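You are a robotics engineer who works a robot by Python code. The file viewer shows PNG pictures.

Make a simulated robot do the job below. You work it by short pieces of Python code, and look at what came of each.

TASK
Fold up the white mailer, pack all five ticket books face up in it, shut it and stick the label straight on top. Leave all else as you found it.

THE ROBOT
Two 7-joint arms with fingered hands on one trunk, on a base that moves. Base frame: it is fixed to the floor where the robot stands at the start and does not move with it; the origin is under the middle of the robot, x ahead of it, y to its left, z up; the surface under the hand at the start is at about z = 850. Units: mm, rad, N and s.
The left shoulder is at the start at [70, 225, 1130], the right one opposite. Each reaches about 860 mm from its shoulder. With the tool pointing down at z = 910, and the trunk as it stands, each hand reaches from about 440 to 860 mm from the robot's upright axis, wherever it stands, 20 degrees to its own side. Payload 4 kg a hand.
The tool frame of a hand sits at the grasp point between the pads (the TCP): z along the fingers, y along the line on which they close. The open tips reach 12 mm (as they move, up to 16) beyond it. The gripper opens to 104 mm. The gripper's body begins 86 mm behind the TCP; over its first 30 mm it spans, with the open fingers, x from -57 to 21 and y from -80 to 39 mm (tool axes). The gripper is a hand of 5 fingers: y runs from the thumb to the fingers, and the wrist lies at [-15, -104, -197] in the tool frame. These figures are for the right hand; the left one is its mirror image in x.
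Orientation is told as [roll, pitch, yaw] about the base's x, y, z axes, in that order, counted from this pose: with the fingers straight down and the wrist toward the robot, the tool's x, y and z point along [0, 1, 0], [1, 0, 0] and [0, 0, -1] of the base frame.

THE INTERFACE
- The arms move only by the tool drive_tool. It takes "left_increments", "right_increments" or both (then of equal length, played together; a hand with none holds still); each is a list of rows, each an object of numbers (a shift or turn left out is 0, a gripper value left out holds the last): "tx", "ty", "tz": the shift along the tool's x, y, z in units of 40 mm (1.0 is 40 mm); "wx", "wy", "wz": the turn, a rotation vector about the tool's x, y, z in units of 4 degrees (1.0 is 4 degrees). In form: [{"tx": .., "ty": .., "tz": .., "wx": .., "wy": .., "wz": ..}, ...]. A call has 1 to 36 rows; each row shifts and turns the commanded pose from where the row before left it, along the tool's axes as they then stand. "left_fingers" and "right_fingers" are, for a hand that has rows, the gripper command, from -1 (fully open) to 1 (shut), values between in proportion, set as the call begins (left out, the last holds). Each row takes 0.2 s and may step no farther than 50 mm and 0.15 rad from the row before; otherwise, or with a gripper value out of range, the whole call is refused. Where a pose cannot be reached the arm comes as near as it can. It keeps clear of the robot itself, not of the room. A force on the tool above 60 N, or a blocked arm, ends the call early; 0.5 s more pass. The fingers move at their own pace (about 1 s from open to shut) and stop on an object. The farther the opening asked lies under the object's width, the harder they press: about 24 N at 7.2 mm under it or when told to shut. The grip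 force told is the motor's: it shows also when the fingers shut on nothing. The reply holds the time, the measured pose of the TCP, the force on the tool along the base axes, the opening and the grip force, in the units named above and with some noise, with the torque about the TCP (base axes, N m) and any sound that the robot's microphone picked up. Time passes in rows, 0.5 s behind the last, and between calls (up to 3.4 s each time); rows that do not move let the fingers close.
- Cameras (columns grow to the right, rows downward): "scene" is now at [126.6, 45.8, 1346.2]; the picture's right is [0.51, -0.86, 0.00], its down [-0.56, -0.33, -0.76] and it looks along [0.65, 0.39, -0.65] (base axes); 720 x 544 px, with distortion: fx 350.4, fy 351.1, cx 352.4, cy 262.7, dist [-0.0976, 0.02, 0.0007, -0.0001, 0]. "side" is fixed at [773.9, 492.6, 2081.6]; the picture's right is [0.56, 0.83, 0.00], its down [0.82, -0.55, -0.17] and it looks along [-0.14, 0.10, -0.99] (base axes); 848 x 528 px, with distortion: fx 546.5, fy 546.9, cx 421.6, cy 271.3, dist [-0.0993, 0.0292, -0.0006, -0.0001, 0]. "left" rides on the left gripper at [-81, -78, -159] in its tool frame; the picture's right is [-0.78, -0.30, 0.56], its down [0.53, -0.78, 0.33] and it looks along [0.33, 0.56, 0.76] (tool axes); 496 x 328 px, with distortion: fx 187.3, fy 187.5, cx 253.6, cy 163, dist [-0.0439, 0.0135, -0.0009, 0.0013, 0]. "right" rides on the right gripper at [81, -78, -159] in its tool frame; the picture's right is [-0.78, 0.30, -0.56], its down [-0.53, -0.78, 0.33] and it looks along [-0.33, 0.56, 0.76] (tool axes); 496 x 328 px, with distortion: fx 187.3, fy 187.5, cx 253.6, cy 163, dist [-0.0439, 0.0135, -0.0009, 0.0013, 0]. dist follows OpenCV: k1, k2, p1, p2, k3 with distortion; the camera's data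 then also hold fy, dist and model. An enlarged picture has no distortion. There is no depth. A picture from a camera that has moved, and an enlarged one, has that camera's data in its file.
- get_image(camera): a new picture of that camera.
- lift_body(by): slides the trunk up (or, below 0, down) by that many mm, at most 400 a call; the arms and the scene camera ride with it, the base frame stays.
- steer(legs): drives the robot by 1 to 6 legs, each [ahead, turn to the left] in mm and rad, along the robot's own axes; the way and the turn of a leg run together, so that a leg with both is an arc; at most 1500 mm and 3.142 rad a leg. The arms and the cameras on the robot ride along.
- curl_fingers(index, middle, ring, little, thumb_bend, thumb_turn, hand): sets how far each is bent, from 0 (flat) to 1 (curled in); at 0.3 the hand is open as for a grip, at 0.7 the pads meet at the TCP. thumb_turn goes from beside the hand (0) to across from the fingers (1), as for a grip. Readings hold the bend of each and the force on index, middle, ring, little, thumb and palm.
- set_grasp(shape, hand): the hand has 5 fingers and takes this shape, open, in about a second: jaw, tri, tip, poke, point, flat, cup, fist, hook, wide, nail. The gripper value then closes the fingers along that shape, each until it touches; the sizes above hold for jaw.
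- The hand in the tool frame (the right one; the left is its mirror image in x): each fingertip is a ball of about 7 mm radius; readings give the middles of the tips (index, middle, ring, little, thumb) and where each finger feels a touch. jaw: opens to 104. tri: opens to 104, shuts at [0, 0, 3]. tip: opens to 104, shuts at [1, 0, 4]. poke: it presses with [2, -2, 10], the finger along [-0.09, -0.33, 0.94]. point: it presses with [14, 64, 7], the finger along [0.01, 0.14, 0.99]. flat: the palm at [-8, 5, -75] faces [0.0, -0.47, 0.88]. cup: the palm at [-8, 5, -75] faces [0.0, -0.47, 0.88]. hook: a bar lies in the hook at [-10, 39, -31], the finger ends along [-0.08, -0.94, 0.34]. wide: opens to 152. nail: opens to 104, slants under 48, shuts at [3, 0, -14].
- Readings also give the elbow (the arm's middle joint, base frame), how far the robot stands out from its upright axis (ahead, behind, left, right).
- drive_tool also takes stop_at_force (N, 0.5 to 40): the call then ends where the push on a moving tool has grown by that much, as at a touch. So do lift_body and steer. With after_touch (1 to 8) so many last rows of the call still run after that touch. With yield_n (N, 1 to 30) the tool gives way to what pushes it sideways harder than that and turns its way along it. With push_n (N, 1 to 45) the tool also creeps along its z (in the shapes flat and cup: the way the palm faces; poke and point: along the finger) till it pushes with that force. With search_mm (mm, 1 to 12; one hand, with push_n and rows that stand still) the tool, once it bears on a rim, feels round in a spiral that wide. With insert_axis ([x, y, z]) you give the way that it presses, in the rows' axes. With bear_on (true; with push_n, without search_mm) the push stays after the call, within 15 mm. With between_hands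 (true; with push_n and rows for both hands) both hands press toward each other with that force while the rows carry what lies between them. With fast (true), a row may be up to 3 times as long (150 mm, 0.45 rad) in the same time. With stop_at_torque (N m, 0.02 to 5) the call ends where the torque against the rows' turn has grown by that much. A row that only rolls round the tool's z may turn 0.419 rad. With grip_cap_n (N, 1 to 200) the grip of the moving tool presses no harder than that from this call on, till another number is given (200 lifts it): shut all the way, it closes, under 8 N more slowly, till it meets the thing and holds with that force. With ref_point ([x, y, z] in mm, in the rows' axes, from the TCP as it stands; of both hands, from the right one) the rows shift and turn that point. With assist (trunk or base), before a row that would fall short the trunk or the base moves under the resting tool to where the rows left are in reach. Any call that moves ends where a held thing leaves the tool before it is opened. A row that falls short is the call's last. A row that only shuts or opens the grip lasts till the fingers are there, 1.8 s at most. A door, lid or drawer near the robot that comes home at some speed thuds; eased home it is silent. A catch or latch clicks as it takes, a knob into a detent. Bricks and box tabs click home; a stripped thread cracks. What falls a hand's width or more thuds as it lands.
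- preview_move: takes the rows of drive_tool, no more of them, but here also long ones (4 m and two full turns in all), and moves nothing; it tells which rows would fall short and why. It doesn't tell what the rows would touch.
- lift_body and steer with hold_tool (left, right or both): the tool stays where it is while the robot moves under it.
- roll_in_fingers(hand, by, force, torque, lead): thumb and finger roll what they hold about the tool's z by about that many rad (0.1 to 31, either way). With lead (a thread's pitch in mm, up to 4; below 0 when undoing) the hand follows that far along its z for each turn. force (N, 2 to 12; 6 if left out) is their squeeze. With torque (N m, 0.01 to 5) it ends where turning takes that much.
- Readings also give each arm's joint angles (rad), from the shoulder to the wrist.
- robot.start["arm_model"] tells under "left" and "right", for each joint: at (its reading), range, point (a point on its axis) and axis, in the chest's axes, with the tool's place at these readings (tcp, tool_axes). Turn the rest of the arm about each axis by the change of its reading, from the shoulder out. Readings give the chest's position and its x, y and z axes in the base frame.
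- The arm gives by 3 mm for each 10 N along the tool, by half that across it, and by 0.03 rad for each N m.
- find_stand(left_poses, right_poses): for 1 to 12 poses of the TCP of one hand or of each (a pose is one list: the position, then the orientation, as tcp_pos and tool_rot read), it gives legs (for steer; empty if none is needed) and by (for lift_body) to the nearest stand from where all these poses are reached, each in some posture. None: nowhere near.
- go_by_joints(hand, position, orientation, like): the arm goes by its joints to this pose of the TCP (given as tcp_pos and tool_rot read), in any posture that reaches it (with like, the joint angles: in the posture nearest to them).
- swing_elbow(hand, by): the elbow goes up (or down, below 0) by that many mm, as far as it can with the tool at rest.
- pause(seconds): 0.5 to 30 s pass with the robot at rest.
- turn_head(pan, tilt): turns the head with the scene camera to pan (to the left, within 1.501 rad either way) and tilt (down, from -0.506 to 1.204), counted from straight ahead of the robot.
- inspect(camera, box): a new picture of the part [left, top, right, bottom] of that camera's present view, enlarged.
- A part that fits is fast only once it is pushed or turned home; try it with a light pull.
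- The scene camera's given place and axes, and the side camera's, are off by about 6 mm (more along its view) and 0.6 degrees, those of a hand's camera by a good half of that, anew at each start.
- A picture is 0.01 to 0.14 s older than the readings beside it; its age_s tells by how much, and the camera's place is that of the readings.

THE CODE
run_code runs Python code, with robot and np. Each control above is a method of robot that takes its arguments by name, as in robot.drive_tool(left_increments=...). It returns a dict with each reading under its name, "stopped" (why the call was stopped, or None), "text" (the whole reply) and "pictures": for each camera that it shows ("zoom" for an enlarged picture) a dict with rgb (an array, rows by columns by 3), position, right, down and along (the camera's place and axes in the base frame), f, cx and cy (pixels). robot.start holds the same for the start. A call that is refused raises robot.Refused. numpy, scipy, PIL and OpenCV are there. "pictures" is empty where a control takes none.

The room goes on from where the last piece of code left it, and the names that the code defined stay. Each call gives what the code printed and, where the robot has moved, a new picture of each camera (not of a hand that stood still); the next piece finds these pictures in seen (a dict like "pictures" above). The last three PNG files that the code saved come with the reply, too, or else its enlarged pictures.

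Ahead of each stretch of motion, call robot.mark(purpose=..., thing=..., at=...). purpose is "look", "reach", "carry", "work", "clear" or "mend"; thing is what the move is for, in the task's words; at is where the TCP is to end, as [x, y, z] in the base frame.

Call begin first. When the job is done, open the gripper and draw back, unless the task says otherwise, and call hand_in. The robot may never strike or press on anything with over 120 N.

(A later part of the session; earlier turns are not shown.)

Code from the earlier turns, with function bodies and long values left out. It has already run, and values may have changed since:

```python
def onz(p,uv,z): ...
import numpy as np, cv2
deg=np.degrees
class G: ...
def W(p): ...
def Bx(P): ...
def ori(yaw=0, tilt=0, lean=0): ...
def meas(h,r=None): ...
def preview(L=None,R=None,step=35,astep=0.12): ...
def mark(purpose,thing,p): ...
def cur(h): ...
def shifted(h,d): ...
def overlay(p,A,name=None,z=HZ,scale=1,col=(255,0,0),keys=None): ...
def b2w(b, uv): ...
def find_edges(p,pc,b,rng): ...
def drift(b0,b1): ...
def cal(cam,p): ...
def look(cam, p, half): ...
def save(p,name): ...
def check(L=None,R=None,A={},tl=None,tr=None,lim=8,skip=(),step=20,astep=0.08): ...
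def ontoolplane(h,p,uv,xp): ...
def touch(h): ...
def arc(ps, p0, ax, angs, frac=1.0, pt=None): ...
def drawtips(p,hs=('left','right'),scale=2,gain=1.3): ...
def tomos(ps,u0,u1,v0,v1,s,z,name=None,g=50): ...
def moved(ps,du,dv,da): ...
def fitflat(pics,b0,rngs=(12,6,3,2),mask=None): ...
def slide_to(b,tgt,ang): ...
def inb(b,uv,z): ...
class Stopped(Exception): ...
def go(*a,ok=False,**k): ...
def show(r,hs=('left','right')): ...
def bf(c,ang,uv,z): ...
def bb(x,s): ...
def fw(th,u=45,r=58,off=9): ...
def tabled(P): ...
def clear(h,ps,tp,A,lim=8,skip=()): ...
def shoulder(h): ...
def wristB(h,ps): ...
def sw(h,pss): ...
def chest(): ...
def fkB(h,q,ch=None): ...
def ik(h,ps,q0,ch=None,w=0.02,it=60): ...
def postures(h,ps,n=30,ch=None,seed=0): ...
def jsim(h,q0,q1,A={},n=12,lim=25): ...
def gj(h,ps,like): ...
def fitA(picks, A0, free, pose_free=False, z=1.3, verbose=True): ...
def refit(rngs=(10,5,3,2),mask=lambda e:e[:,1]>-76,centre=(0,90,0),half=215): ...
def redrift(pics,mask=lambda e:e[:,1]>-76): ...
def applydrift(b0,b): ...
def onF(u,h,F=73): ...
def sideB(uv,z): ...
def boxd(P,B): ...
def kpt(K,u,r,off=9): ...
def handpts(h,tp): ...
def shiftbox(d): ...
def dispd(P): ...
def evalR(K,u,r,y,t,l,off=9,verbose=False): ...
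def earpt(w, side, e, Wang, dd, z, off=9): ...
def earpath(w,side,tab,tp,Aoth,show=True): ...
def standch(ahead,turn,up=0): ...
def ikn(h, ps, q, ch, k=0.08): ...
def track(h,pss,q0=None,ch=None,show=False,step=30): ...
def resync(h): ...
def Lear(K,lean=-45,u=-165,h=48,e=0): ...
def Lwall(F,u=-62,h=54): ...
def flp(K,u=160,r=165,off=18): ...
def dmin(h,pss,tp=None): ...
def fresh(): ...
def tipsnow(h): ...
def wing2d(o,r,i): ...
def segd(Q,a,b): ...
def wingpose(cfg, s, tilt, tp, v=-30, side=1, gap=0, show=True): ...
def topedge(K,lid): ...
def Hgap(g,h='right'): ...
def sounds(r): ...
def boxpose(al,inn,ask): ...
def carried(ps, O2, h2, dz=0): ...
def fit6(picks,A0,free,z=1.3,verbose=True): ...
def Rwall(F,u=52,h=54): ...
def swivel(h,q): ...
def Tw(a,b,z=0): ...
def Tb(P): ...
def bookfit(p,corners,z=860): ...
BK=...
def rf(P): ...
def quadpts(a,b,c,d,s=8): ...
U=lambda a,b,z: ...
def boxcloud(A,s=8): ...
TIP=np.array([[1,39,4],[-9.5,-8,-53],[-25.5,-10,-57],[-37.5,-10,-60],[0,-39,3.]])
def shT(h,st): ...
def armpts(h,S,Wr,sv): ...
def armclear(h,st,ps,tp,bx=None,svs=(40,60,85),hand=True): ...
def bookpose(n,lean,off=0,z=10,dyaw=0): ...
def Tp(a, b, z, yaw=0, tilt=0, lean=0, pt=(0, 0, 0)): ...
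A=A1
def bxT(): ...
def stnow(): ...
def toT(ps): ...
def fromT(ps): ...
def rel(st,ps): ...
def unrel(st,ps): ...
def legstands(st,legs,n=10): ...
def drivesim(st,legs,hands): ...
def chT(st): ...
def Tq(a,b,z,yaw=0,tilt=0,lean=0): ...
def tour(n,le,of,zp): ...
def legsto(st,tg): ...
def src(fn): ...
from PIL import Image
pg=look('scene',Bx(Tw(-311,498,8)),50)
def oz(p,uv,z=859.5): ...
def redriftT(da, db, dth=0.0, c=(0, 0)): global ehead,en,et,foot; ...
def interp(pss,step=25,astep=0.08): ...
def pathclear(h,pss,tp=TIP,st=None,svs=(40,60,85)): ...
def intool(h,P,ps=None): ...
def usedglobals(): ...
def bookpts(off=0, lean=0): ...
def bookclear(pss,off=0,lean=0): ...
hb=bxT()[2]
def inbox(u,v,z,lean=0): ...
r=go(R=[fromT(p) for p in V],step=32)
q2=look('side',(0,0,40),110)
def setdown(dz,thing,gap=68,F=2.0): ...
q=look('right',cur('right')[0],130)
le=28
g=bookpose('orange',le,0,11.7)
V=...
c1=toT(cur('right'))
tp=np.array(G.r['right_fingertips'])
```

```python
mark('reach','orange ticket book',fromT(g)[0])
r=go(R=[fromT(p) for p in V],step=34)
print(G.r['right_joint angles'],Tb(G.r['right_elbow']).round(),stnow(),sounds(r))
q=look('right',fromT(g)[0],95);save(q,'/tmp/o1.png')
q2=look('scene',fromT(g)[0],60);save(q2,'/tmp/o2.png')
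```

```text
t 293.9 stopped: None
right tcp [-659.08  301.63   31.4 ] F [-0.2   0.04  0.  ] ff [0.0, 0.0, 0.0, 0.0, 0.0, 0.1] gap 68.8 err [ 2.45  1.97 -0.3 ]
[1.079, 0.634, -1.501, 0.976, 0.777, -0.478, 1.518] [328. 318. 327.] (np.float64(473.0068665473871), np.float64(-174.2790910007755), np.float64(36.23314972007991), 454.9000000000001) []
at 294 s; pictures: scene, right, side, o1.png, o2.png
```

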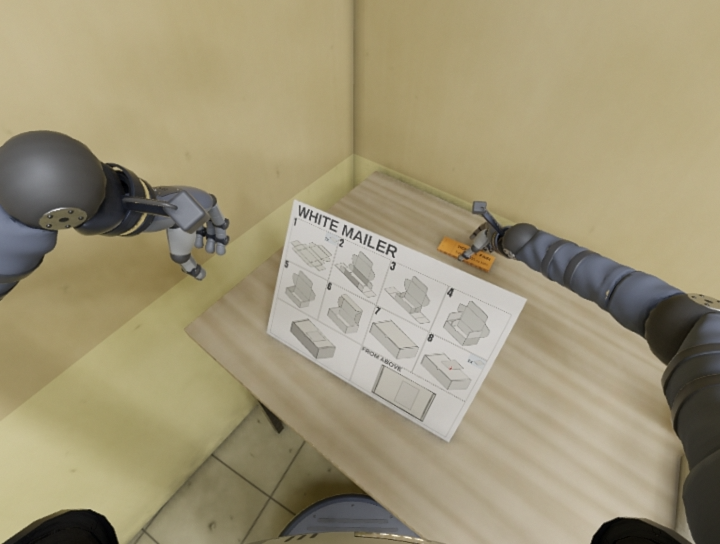

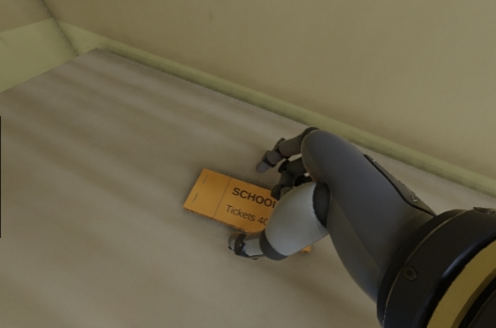

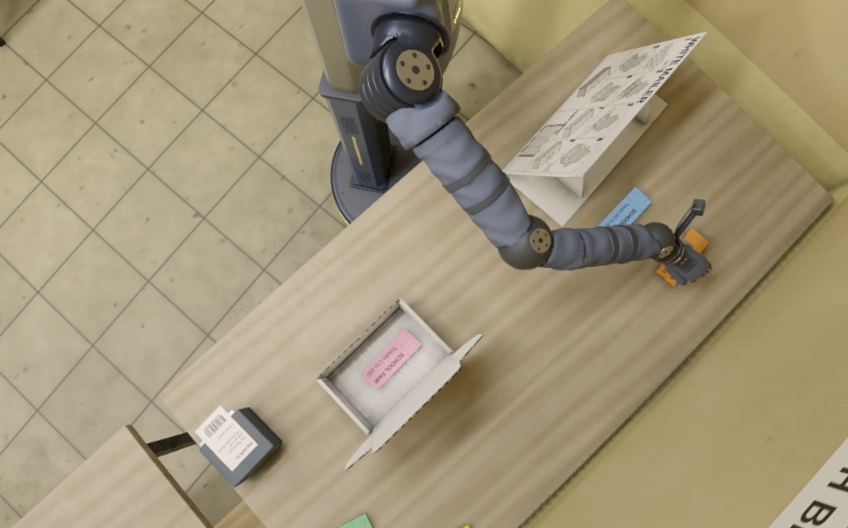

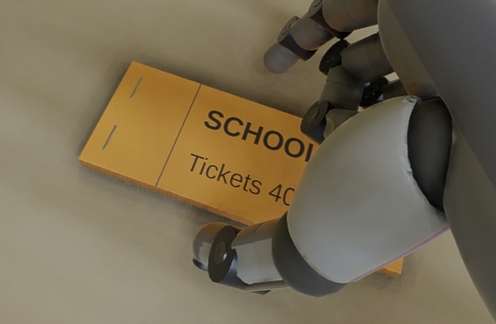

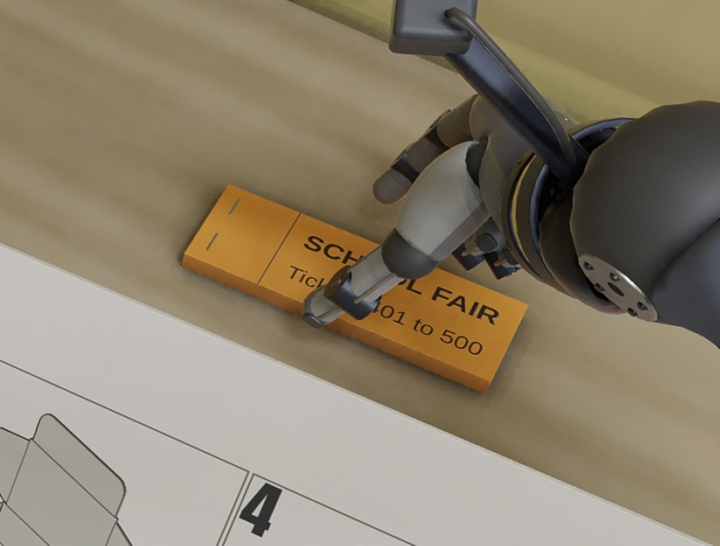

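```python
def bookfrom(q,BL,FL,other,z=859.5):
    # centre and yaw (table terms) from the two left top corners and one more point on the front top edge
    a_,b_,c_=[Tb(onz(q,np.array(u,float),z))[:2] for u in (BL,FL,other)]
    e=b_-c_;L_=np.linalg.norm(e);e/=L_;ctr=(a_+b_)/2-69.5*e
    return ctr.round(1),round(deg(np.arctan2(-e[1],e[0])),1),round(np.linalg.norm(a_-b_),1),round(L_,1)
bk=bookfrom(q,(133,62),(79,158),(402,273));print(bk,BK['orange'])
def grab(g,z=8.0):
    resync('right')
    r=go(R=[fromT((np.r_[g[0][:2],z],g[1]))],step=8,stop_at_force=2.0)
    print(G.r.get('right_touch'))
    if not r['stopped']: print('no touch');return False
    resync('right')
    if cur('right')[0][2]>14: print('touch too high');return False
    r=go(R=[shifted('right',[0,0,0.3])],rf=1,hold=7,ok=True)
    print(G.r['right_fingertips'],G.r.get('right_touch'),G.r['right_gripper_force']);return True
if np.linalg.norm(bk[0]-BK['orange'][0])<5:
    BK['orange']=(bk[0],BK['orange'][1]);g=bookpose('orange',le,1.5,11.7);grab(g)
    q=look('right',cur('right')[0],90);save(q,'/tmp/o1.png')
```

```text
(array([672.2, 582.8]), np.float64(4.8), np.float64(50.7), np.float64(139.7)) (array([673.8, 580. ]), 4.6)
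right aim - reading [-0.5  1.6  1.3]
t 295.6 stopped: stopped in row 4 (right hand): the force on the tool changed by as much as was asked; the commanded pose now lies on the row's line, as far along as the tool got
right tcp [-658.54  303.57   12.4 ] F [ 0.32 -0.46 -0.3 ] ff [0.1, 0.1, 0.1, 0.0, 0.0, 0.1] gap 68.4 err [-0.18  1.07  4.4 ]
None
right aim - reading [-0.1 -1.2  0.2]
t 298.4 stopped: None
right tcp [-659.16  302.36   18.1 ] F [-0.25  1.47  7.  ] ff [21.7, 0.1, 0.0, 0.0, 24.7, 0.0] gap 33.4 err [-0.53  0.03  5.24]
[[0.6, 21.7, 3.1], [-8.2, -1.6, -59.4], [-24.4, -5.7, -64.9], [-36.6, -4.9, -70.9], [0.9, -29.8, 2.3]] [[0.3, 17.7, 3.7], None, None, None, [-3.4, -31.7, 11.0]] 23.5
at 298 s; pictures: scene, right, side, o1.png
```

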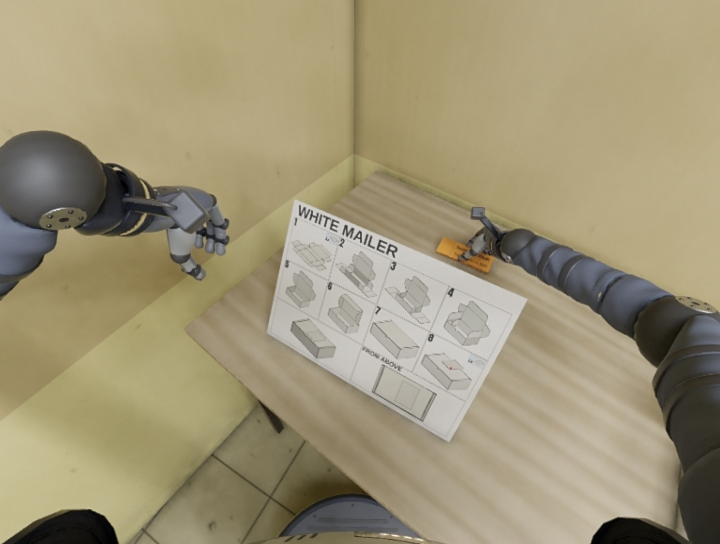

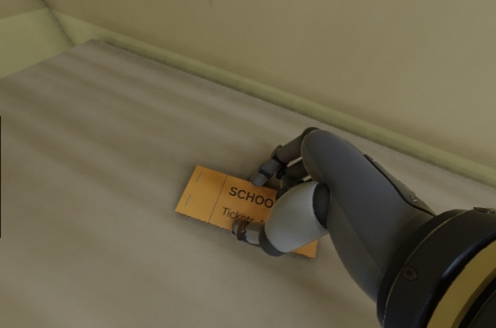

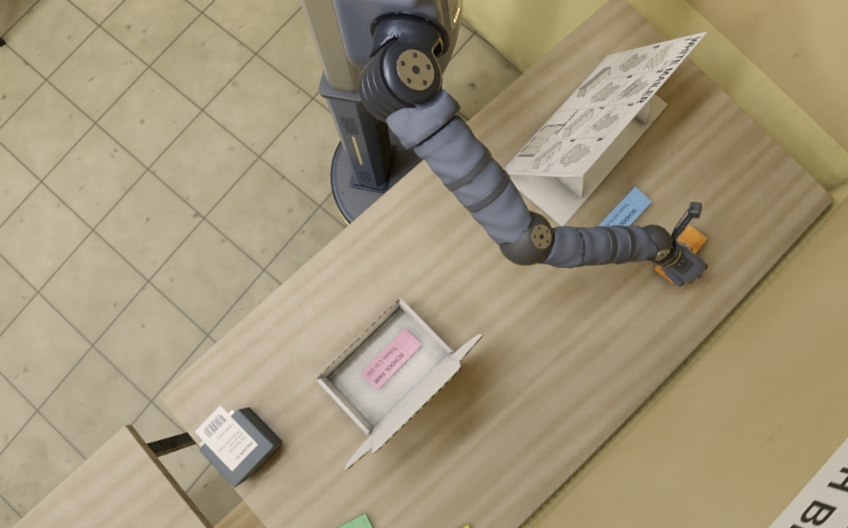

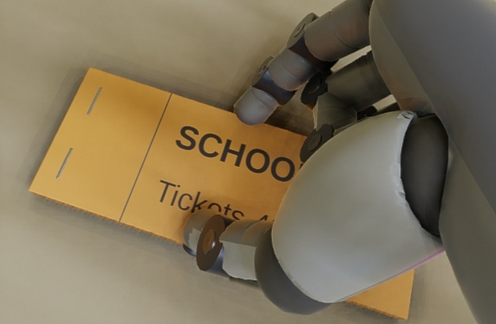

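```python
q2=look('scene',cur('right')[0],45);save(q2,'/tmp/o1.png')
q3=look('right',Bx(Tw(725,560,5)),45);Image.fromarray(q3['rgb']).resize((992,648),Image.LANCZOS).save('/tmp/o2.png')
Image.fromarray(pg['rgb'][190:370,160:550]).resize((1170,540),Image.LANCZOS).save('/tmp/o3.png')
```

```text
at 298 s; pictures: o1.png, o2.png, o3.png
```

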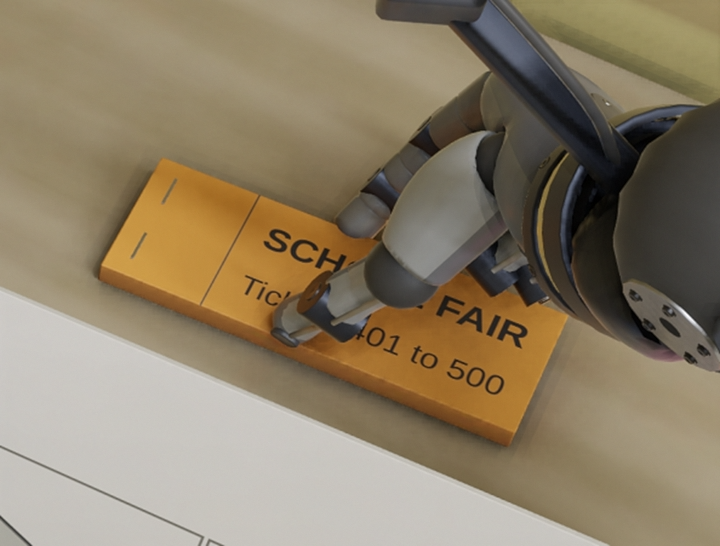

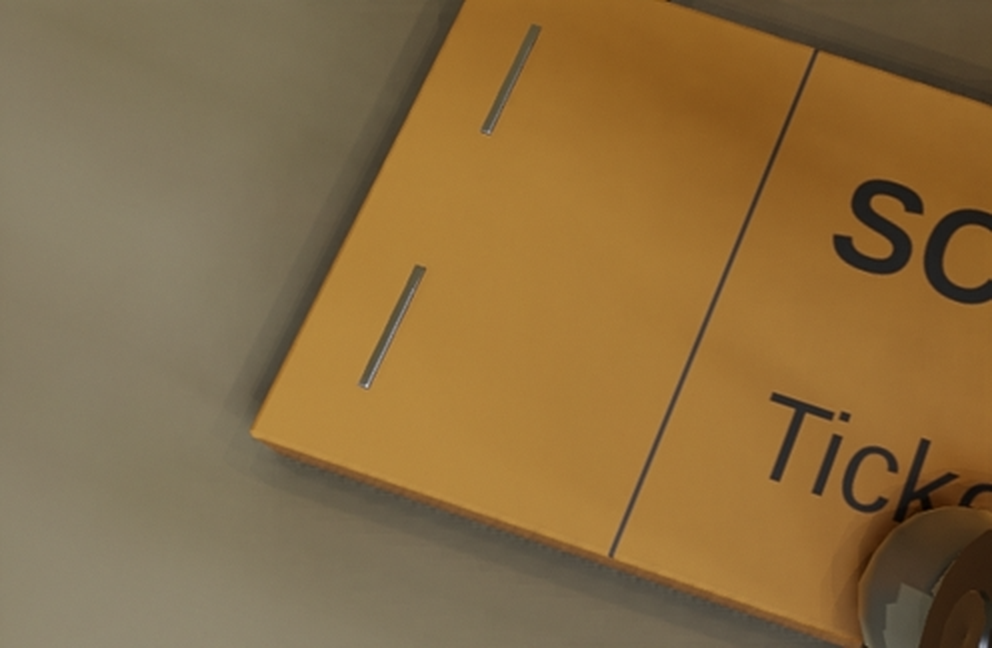

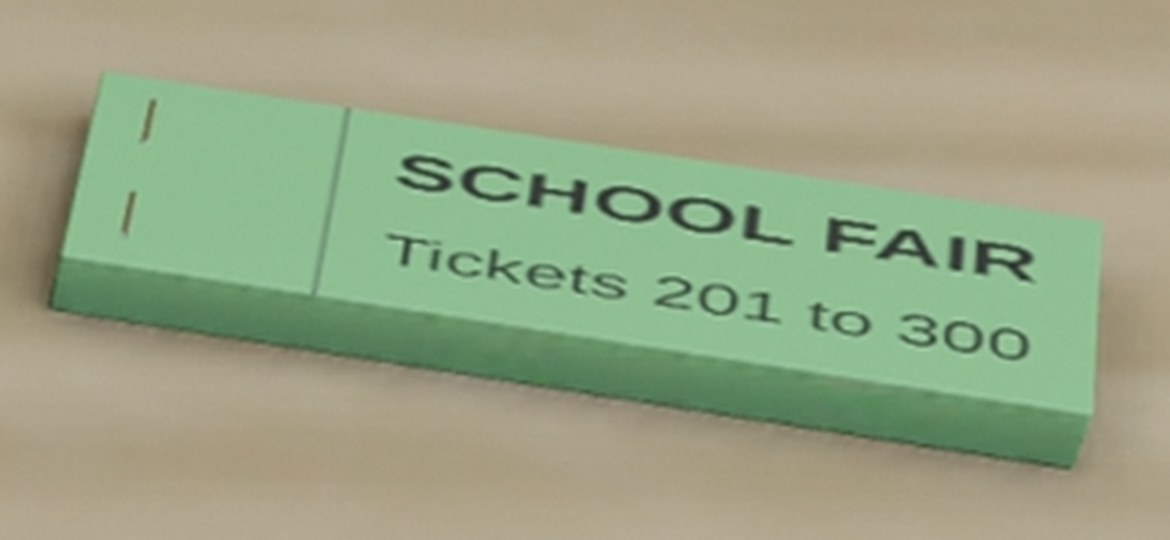

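```python
mark('mend','orange ticket book',fromT(g)[0])
c1=cur('right')
r=go(R=[(c1[0]+[0,-2,4],c1[1]),(c1[0]+[0,-5,7],c1[1])],step=4,rf=1-2*68/104,hold=2,ok=True)
q=look('right',fromT(g)[0],95);save(q,'/tmp/o1.png');print(G.r['right_fingertips'],sounds(r))
```

```text
t 299.9 stopped: None
right tcp [-658.49  297.57   19.6 ] F [ 0.16 -0.23 -0.4 ] ff [0.0, 0.0, 0.0, 0.0, 0.0, 0.0] gap 65.2 err [ 0.14  0.24 -0.26]
[[0.3, 39.6, 4.4], [-8.8, -4.4, -47.9], [-25.4, -7.1, -58.2], [-36.9, -8.0, -62.4], [-0.4, -41.9, 2.2]] []
at 300 s; pictures: scene, right, side, o1.png
```

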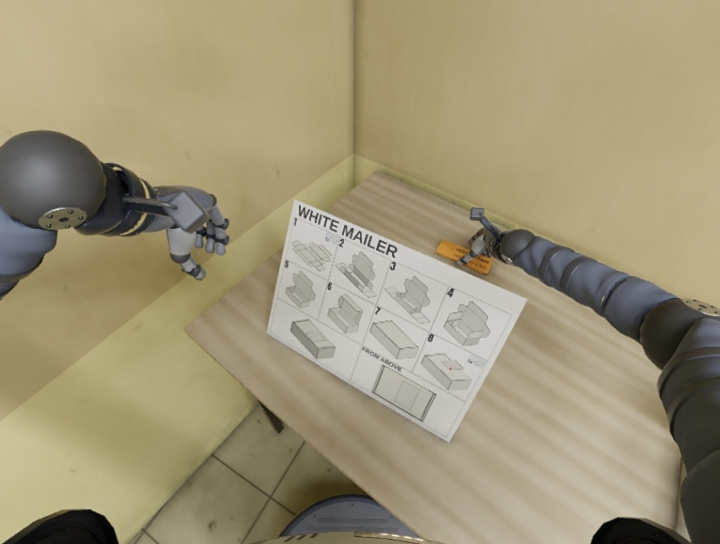

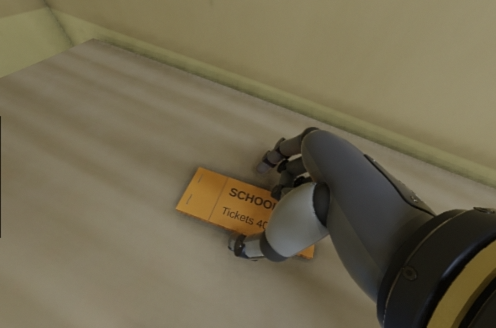

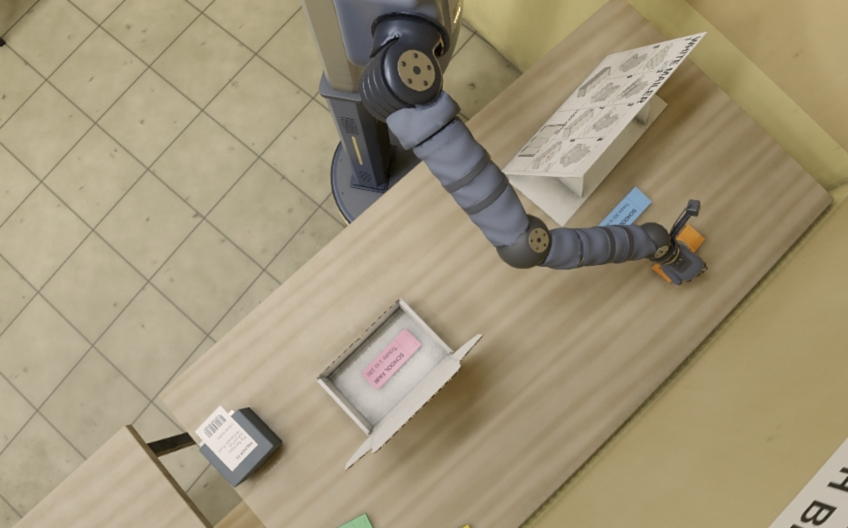

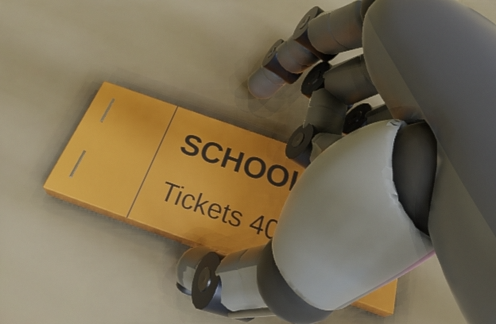

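```python
bk=bookfrom(q,(105,81),(44,185),(393,312),858.2);print(bk)
BK['orange']=(bk[0],bk[1]);g=bookpose('orange',le,1.5,12.3)
def grab2(g,cap=8):
    resync('right')
    r=go(R=[fromT(g)],step=8,hold=3,push_n=3,ok=True);print(G.r.get('right_touch'),G.r['right_fingertips'])
    resync('right')
    if meas('right',G.r)[0][2]-850>14: print('touch too high');return False
    r=go(R=[cur('right')],rf=1,hold=8,push_n=3,grip_cap_n=cap,ok=True)
    print(G.r['right_fingertips'],G.r.get('right_touch'),G.r['right_gripper_force']);resync('right');return True
grab2(g)
q=look('right',fromT(g)[0],95);save(q,'/tmp/o1.png')
q2=look('scene',cur('right')[0],45);save(q2,'/tmp/o2.png')
```

```text
(array([672.6, 572. ]), np.float64(4.7), np.float64(51.2), np.float64(140.2))
right aim - reading [-0.6  0.   0.1]
t 301.2 stopped: None
right tcp [-659.21  291.29   13.5 ] F [0.67 0.9  5.4 ] ff [0.1, 0.0, 0.0, 0.0, 4.7, 0.1] gap 69.8 err [-0.15 -0.42  1.2 ]
[None, None, None, None, [-5.3, -46.0, 11.2]] [[0.2, 41.7, 4.0], [-9.7, -3.8, -46.3], [-24.2, -6.3, -54.9], [-37.0, -8.7, -62.3], [1.0, -41.0, 3.7]]
right aim - reading [-0.4 -0.4 -3.7]
t 303.7 stopped: None
right tcp [-659.2   290.79   13.3 ] F [-0.11 -0.59  3.6 ] ff [8.1, 0.1, 0.0, 0.1, 10.0, 0.1] gap 46.9 err [ 0.37 -0.13  3.54]
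[[-0.1, 28.7, 4.6], [-9.2, -3.0, -57.2], [-23.8, -6.3, -63.8], [-36.5, -6.0, -68.7], [1.2, -34.2, 3.0]] [[0.0, 23.9, 4.2], None, None, None, [-1.1, -31.1, 5.8]] 8.1
right aim - reading [ 0.2  0.6 -2.9]
at 304 s; pictures: scene, right, side, o1.png, o2.png
```

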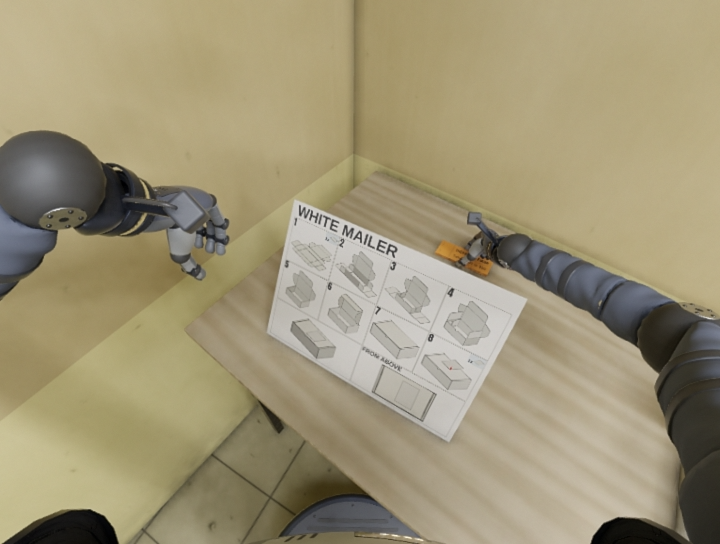

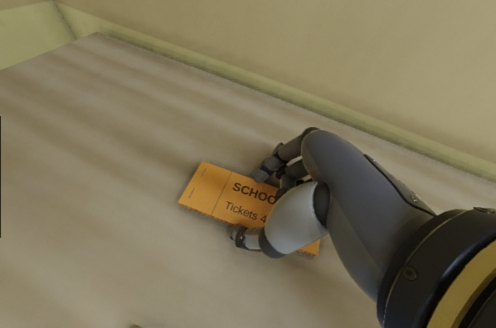

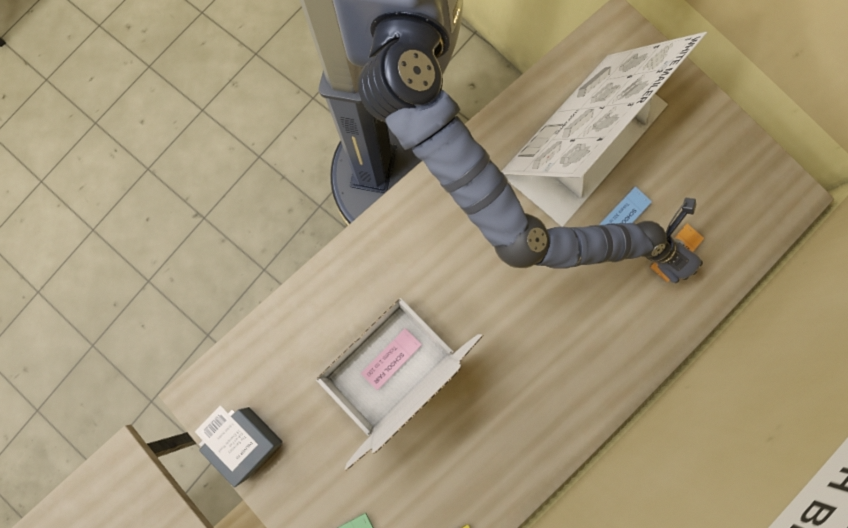

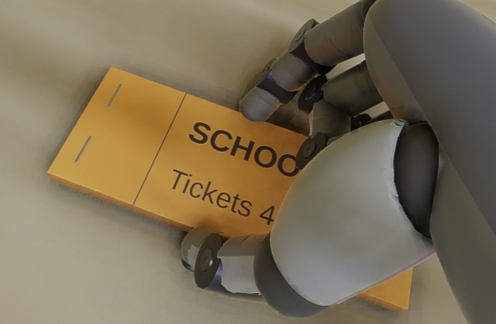

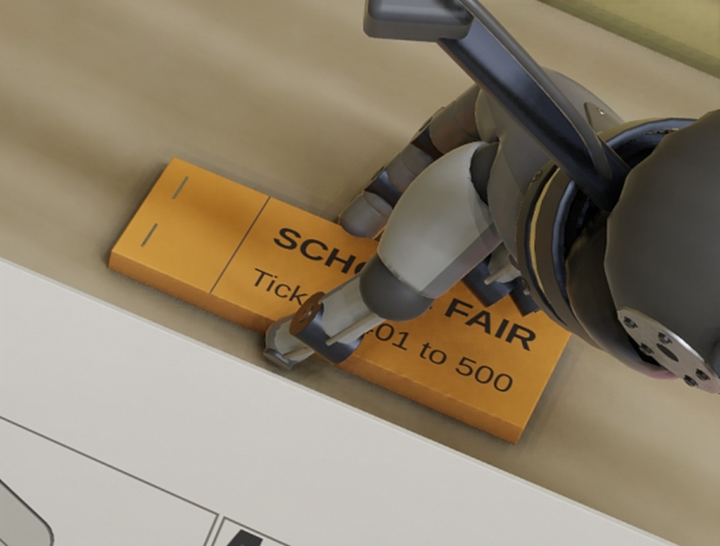

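```python
mark('carry','orange ticket book',(-20,-3,24))
c1=toT(cur('right'))
r=go(R=[fromT((c1[0]+[0,0,10],c1[1])),fromT((c1[0]+[10,-4,22],c1[1]))],step=7,ok=True)
print(G.r['right_fingertips'],G.r.get('right_touch'),G.r['right_gripper_force'])
q=look('right',cur('right')[0],90);save(q,'/tmp/o1.png')
q2=look('scene',cur('right')[0],45);save(q2,'/tmp/o2.png')
```

```text
t 305.0 stopped: None
right tcp [-650.3   287.16   33.3 ] F [ 0.58 -0.71 -0.3 ] ff [7.2, 0.1, 0.1, 0.0, 6.8, 0.0] gap 46.2 err [-1.22  0.02  0.91]
[[-0.1, 28.7, 4.6], [-8.6, -3.8, -59.2], [-25.4, -4.3, -65.7], [-37.4, -4.8, -70.3], [0.9, -34.3, 3.1]] [[0.2, 23.2, 4.1], None, None, None, [-0.7, -28.7, 5.4]] 8.2
at 305 s; pictures: scene, right, side, o1.png, o2.png
```

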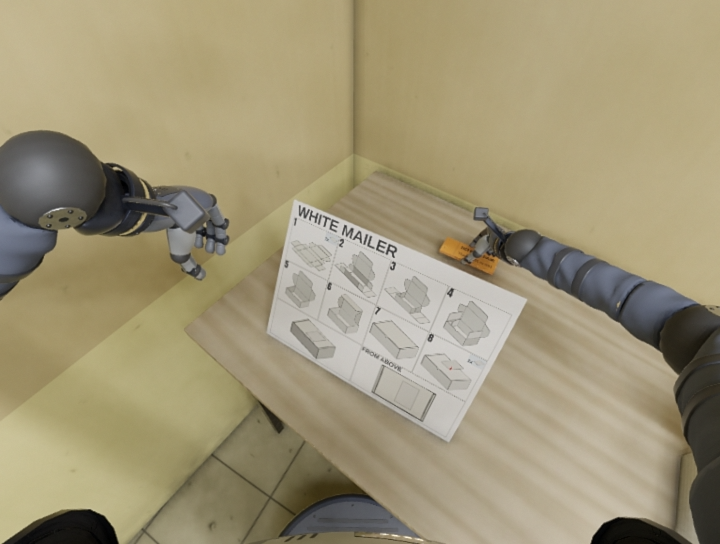

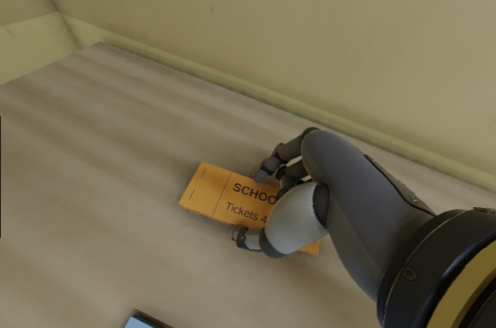

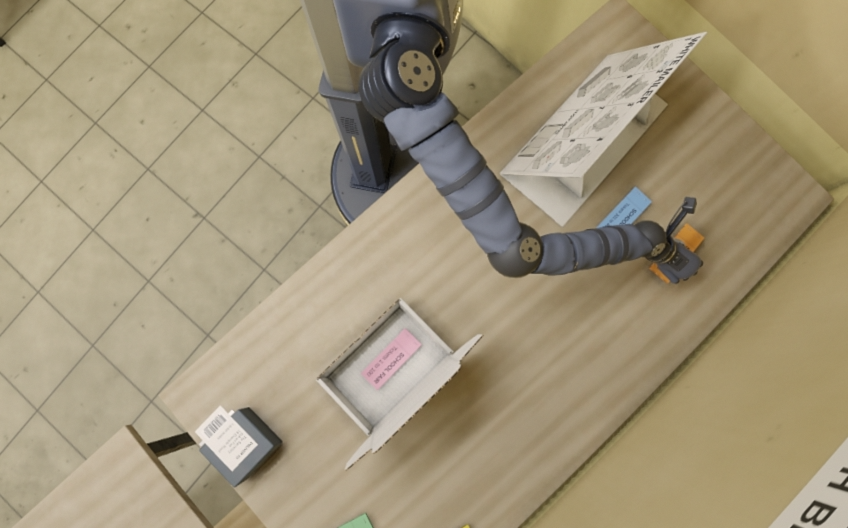

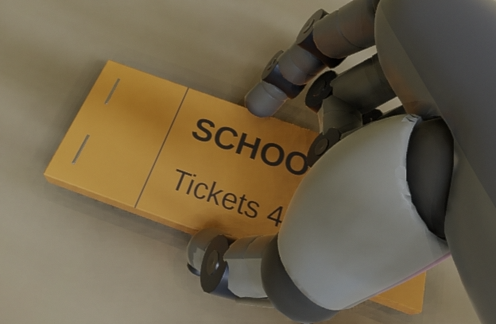

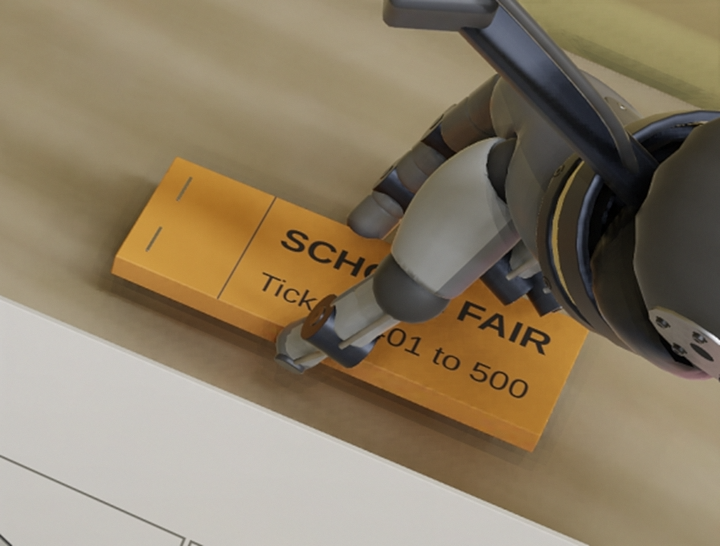

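```python
V=[Tq(560,535,42,4.7,0,le),Tq(410,440,62,4,0,le),Tq(295,330,100,2,0,le),Tq(190,292,114,hb,0,le),inbox(-44,-6,114,le),inbox(-21,-3,98,le),inbox(-19.5,-2.5,60,le),inbox(-19.5,-2.5,31,le)]
c1=toT(cur('right'));tp=np.array(G.r['right_fingertips'])
pathclear('right',[c1]+V,tp);pathclear('right',[c1]+V[:4],tp);bookclear([c1]+V[:-2],1.5,le)
print((bookpts(1.5,le)@ori(0,0,le).T)[[0,-1]])
track('right',[fromT(p) for p in V],show=True)
check(R=[fromT(p) for p in V],A=A,lim=30,skip=('base',))
print(clear('right',fromT(inbox(-19.5,-2.5,24,le)),TIP,A,30,('base',)))
preview(R=[fromT(p) for p in V])
```

```text
{'card': (61, 0), 'disp': (170, 37), 'box': (19, 37), 'table': (114, 13)} L 321 566 38
{'card': (61, 0), 'disp': (340, 16), 'box': (26, 21), 'table': (114, 13)} L 321 566 26
book-box (19, 400, 61) book-card (94, 24) 64
[[-71.  -26.  -11.5]
 [ 68.   26.   -2. ]]
[-549.  251.   42.] [ 0.62  0.94 -0.94  1.45  0.61 -0.63  1.4 ] (0, 4, 1.06) elb [-196.  -23.  293.]
[-402.  152.   62.] [-0.25  1.41 -0.38  1.92  0.33 -0.45  1.84] (0, 4, 0.6) elb [-68. -91. 391.]
[-290.   39.  100.] [ 0.76  1.93 -1.8   2.22 -0.7  -0.39  2.91] (0, 7, 0.1) elb [ -34. -157.  523.]
[-186.   -2.  114.] [ 1.34  2.36 -2.18  2.11 -0.69  0.11  2.59] (0, 2, 0.2) elb [  -9. -320.  495.]
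[-44.  -6. 114.] [ 1.32  2.36 -2.18  1.65 -0.1   0.55  1.99] (0, 2, 0.2) elb [  -9. -319.  500.]
[-21.  -3.  98.] [ 1.33  2.3  -2.25  1.53  0.02  0.62  1.87] (0, 2, 0.27) elb [  -6. -300.  491.]
[-20.  -2.  60.] [ 1.47  2.26 -2.38  1.44  0.03  0.62  1.82] (0, 3, 0.18) elb [  -4. -292.  460.]
[-20.  -2.  31.] [ 1.63  2.27 -2.47  1.37 -0.09  0.62  1.87] (0, 3, 0.1) elb [  -5. -296.  426.]
40 hands (451.1, 'index1', 'cam', 0) [(('right', 'thM', 'F'), (19.7, 39)), (('right', 'indexT', 'table'), (19.9, 39)), (('right', 'th2', 'table'), (21.2, 39)), (('right', 'thumbT', 'table'), (21.2, 39)), (('right', 'th1', 'F'), (21.7, 39)), (('right', 'indexT', 'rL'), (22.7, 31)), (('right', 'indexT', 'iL'), (22.7, 31)), (('right', 'th0', 'F'), (22.9, 39))]
{('thumbT', 'table'): 13.9, ('indexT', 'table'): 13.9, ('th2', 'table'): 13.9, ('index3', 'table'): 17.3, ('thM', 'F'): 19.5, ('th1', 'F'): 21.5, ('th0', 'F'): 21.5}
23 rows: every row is in reach
right fingertips at the last pose, as now bent (base frame): [[756.0, 441.0, 877.0], [732.0, 398.0, 929.0], [734.0, 381.0, 927.0], [735.0, 369.0, 925.0], [695.0, 430.0, 878.0]]
at 305 s; pictures: scene, side
```

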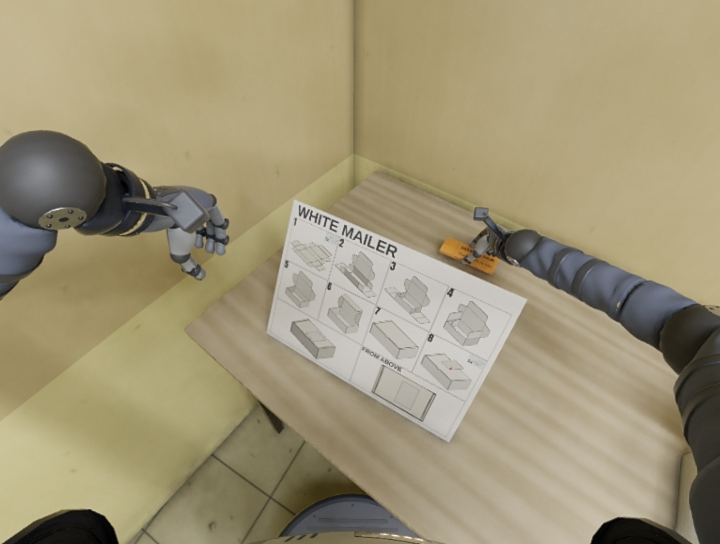

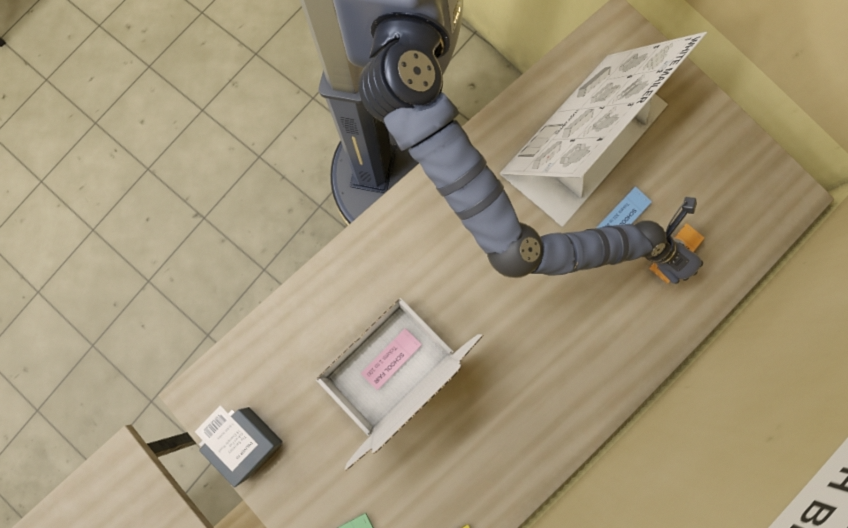

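```python
r=go(R=[fromT(p) for p in V],step=30,ok=True)
print(G.r.get('right_touch'),G.r['right_joint angles'],Bx(G.r['right_elbow']).round(),sounds(r))
q=look('right',cur('right')[0],110);save(q,'/tmp/o1.png')
q2=look('side',(0,0,40),90);save(q2,'/tmp/o2.png')
```

```text
t 306.5 stopped: stopped in row 6 (right hand): the held thing left the tool; the commanded pose is now the measured one
right tcp [-527.98  236.12   44.6 ] F [-1.51  0.07 -0.1 ] ff [0.0, 0.0, 0.1, 0.0, 0.0, 0.0] gap 21.4 err [-508.48  238.62   13.6 ]
None [0.866, 1.087, -1.37, 1.553, 0.508, -0.539, 1.749] [-176.   -8.  346.] []
at 307 s; pictures: scene, right, side, o1.png, o2.png
```

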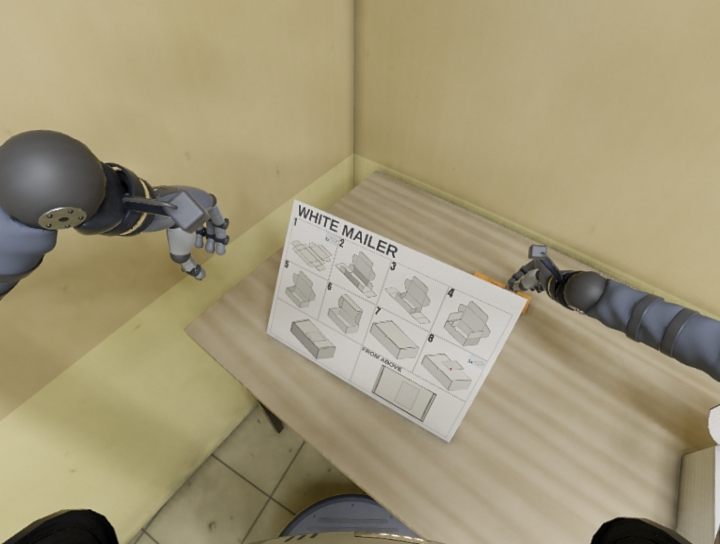

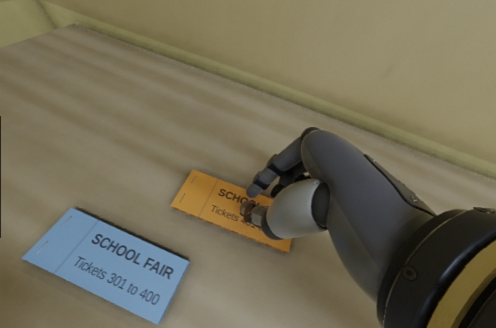

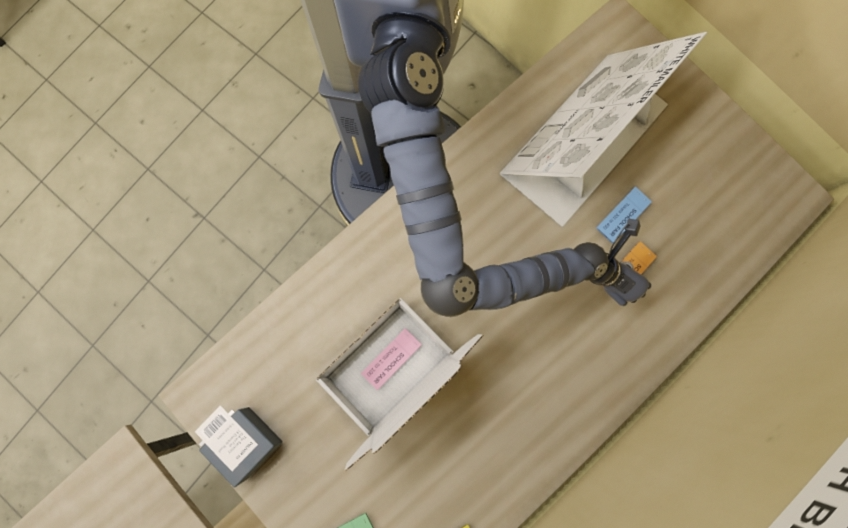

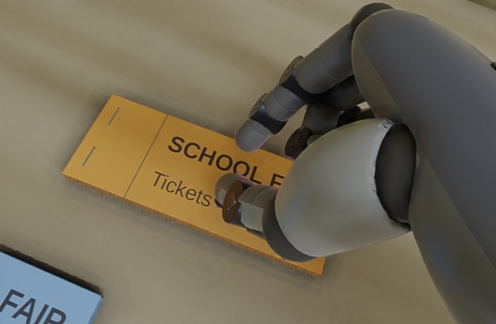

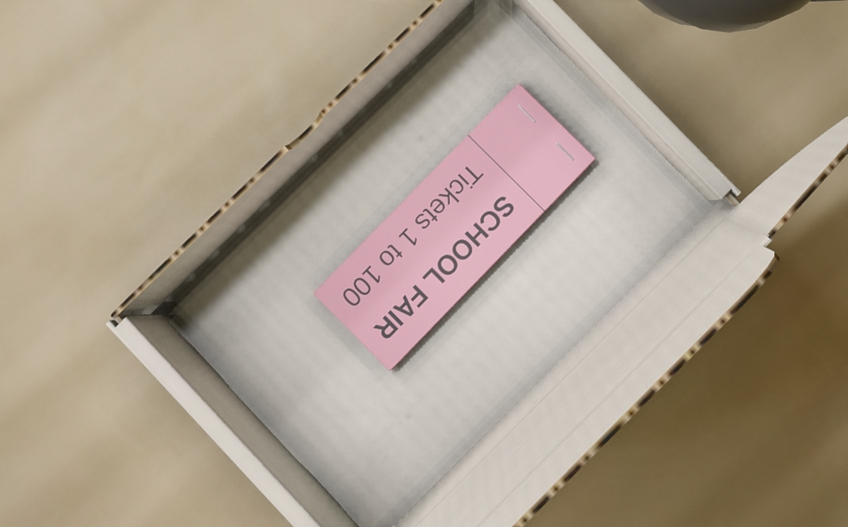

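```python
resync('right')
bk=bookfrom(q,(113,95),(63,172),(322,275),858.2);print(bk);BK['orange']=(bk[0],bk[1])
print(bookfit(q2,[(597,160),(521,84),(314,292),(390,369)],861.5),bxT())
st=stnow()
for l_ in (0,3,6,10):
    print(l_,[armclear('right',st,bookpose('orange',l_,0,12),TIP,bxT(),(sv,)) for sv in (40,60,85)])
print(swivel('right',G.r['right_joint angles']))
```

```text
right aim - reading [0.5 0.  1.2]
(array([557.9, 517.3]), np.float64(2.8), np.float64(50.8), np.float64(140.7))
(array([ 24.2, 294.5]), np.float64(2.5), np.float64(139.0), np.float64(51.5)) (np.float64(4.00868897556511), np.float64(299.2760324611833), np.float64(1.6306081746867864))
0 [{'L': 512, 'card': 46, 'disp': 507, 'table': 133, 'box': 141}, {'L': 512, 'card': 53, 'disp': 489, 'table': 163, 'box': 96}, {'L': 512, 'card': 56, 'disp': 512, 'table': 163, 'box': 98}]
3 [{'L': 509, 'card': 50, 'disp': 500, 'table': 132, 'box': 135}, {'L': 509, 'card': 58, 'disp': 481, 'table': 162, 'box': 95}, {'L': 509, 'card': 61, 'disp': 503, 'table': 162, 'box': 95}]
6 [{'L': 506, 'card': 55, 'disp': 494, 'table': 130, 'box': 129}, {'L': 506, 'card': 63, 'disp': 474, 'table': 160, 'box': 95}, {'L': 506, 'card': 67, 'disp': 495, 'table': 160, 'box': 93}]
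10 [{'L': 503, 'card': 63, 'disp': 486, 'table': 129, 'box': 122}, {'L': 503, 'card': 71, 'disp': 464, 'table': 157, 'box': 96}, {'L': 503, 'card': 74, 'disp': 484, 'table': 157, 'box': 91}]
(96, 485, [386.0, -165.0, -242.0], [133.0, -283.0, -108.0])
at 307 s; pictures: scene, side
```

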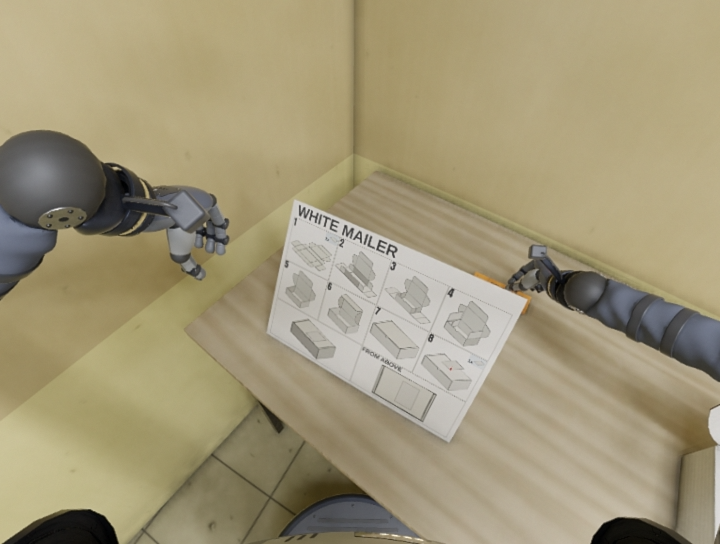

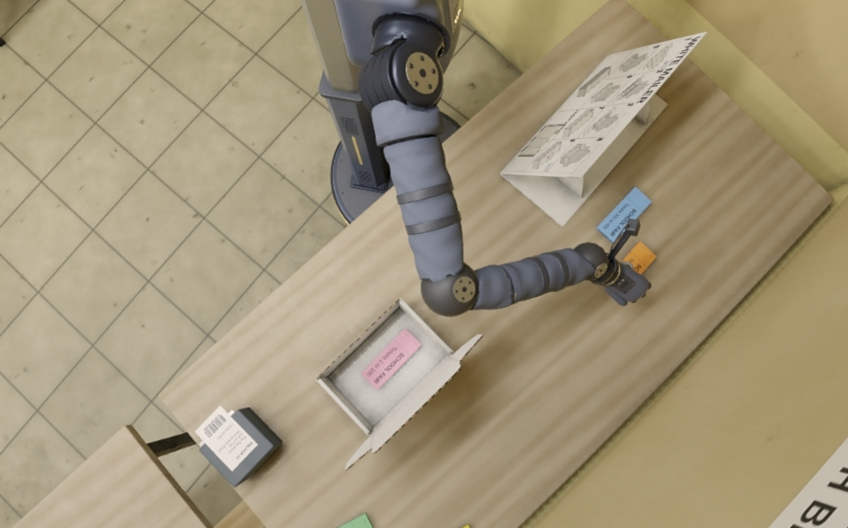

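```python
g=bookpose('orange',0,0,9.6)
mark('mend','orange ticket book',fromT(g)[0])
V=[(g[0]+[0,1,22],g[1]),(g[0]+[0,1,8],g[1]),(g[0]+[0,1,3],g[1]),(g[0]+[0,1,0],g[1])]
pathclear('right',[toT(cur('right'))]+V)
r=go(R=[fromT(p) for p in V],step=9,astep=0.1,rf=1-2*68/104,grip_cap_n=200,ok=True)
print(G.r['right_fingertips'],G.r.get('right_touch'))
q=look('right',fromT(g)[0],95);save(q,'/tmp/o1.png')
```

```text
{'card': (41, 7), 'disp': (418, 0), 'box': (75, 0), 'table': (126, 0)} L 484 514 11
t 309.3 stopped: None
right tcp [-547.59  234.34   11.1 ] F [0.87 0.86 4.7 ] ff [1.1, 0.0, 0.0, 0.0, 2.9, 0.1] gap 69.5 err [-0.16 -0.35  1.5 ]
[[0.8, 40.5, 3.7], [-9.4, -2.3, -47.1], [-25.3, -7.2, -54.5], [-35.4, -7.5, -62.3], [0.3, -41.8, 2.3]] [[3.1, 45.3, 11.8], None, None, None, [4.0, -46.8, 10.7]]
at 309 s; pictures: scene, right, side, o1.png
```

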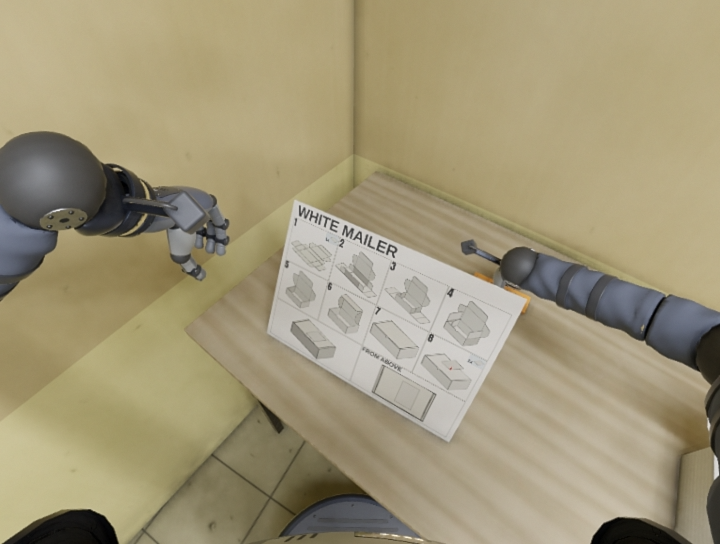

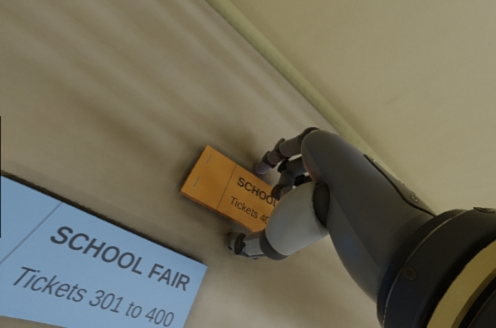

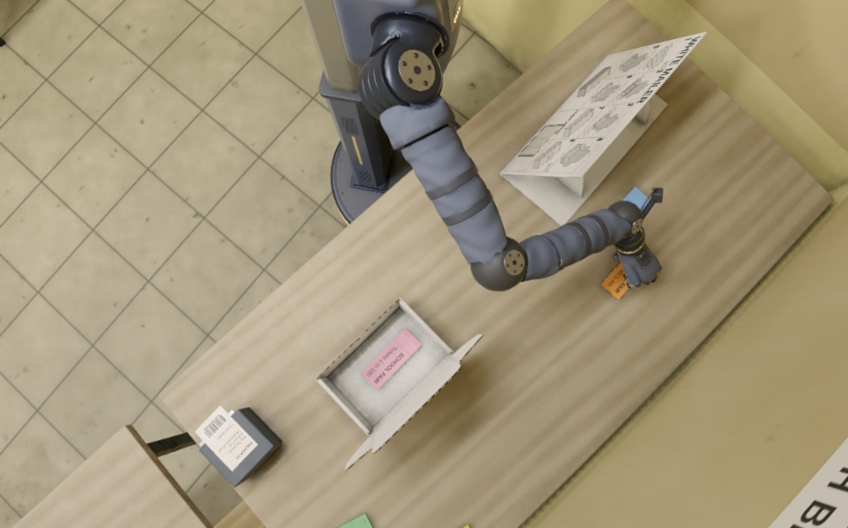

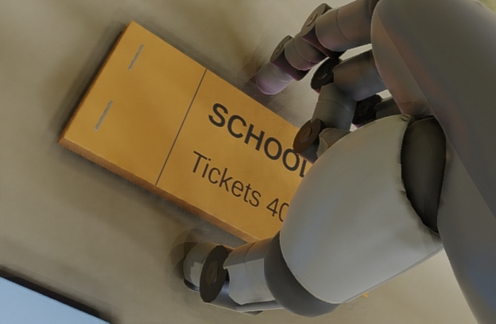

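```python
r=go(R=[cur('right')],rf=1,hold=7,grip_cap_n=18,ok=True)
print(G.r['right_fingertips'],G.r.get('right_touch'),G.r['right_gripper_force'])
q=look('right',fromT(g)[0],95);save(q,'/tmp/o1.png')
```

```text
t 311.4 stopped: None
right tcp [-549.06  236.94   13.  ] F [-1.14  2.13  4.3 ] ff [5.2, 0.0, 0.0, 0.0, 0.1, 0.1] gap 47.2 err [-1.63  2.25  3.4 ]
[[-1.2, 27.9, 5.0], [-9.1, -3.8, -46.7], [-25.3, -7.2, -54.5], [-35.4, -7.5, -62.3], [-0.4, -39.2, 2.6]] [[2.0, 30.5, 12.1], None, None, None, None] 0.1
at 311 s; pictures: scene, right, side, o1.png
```

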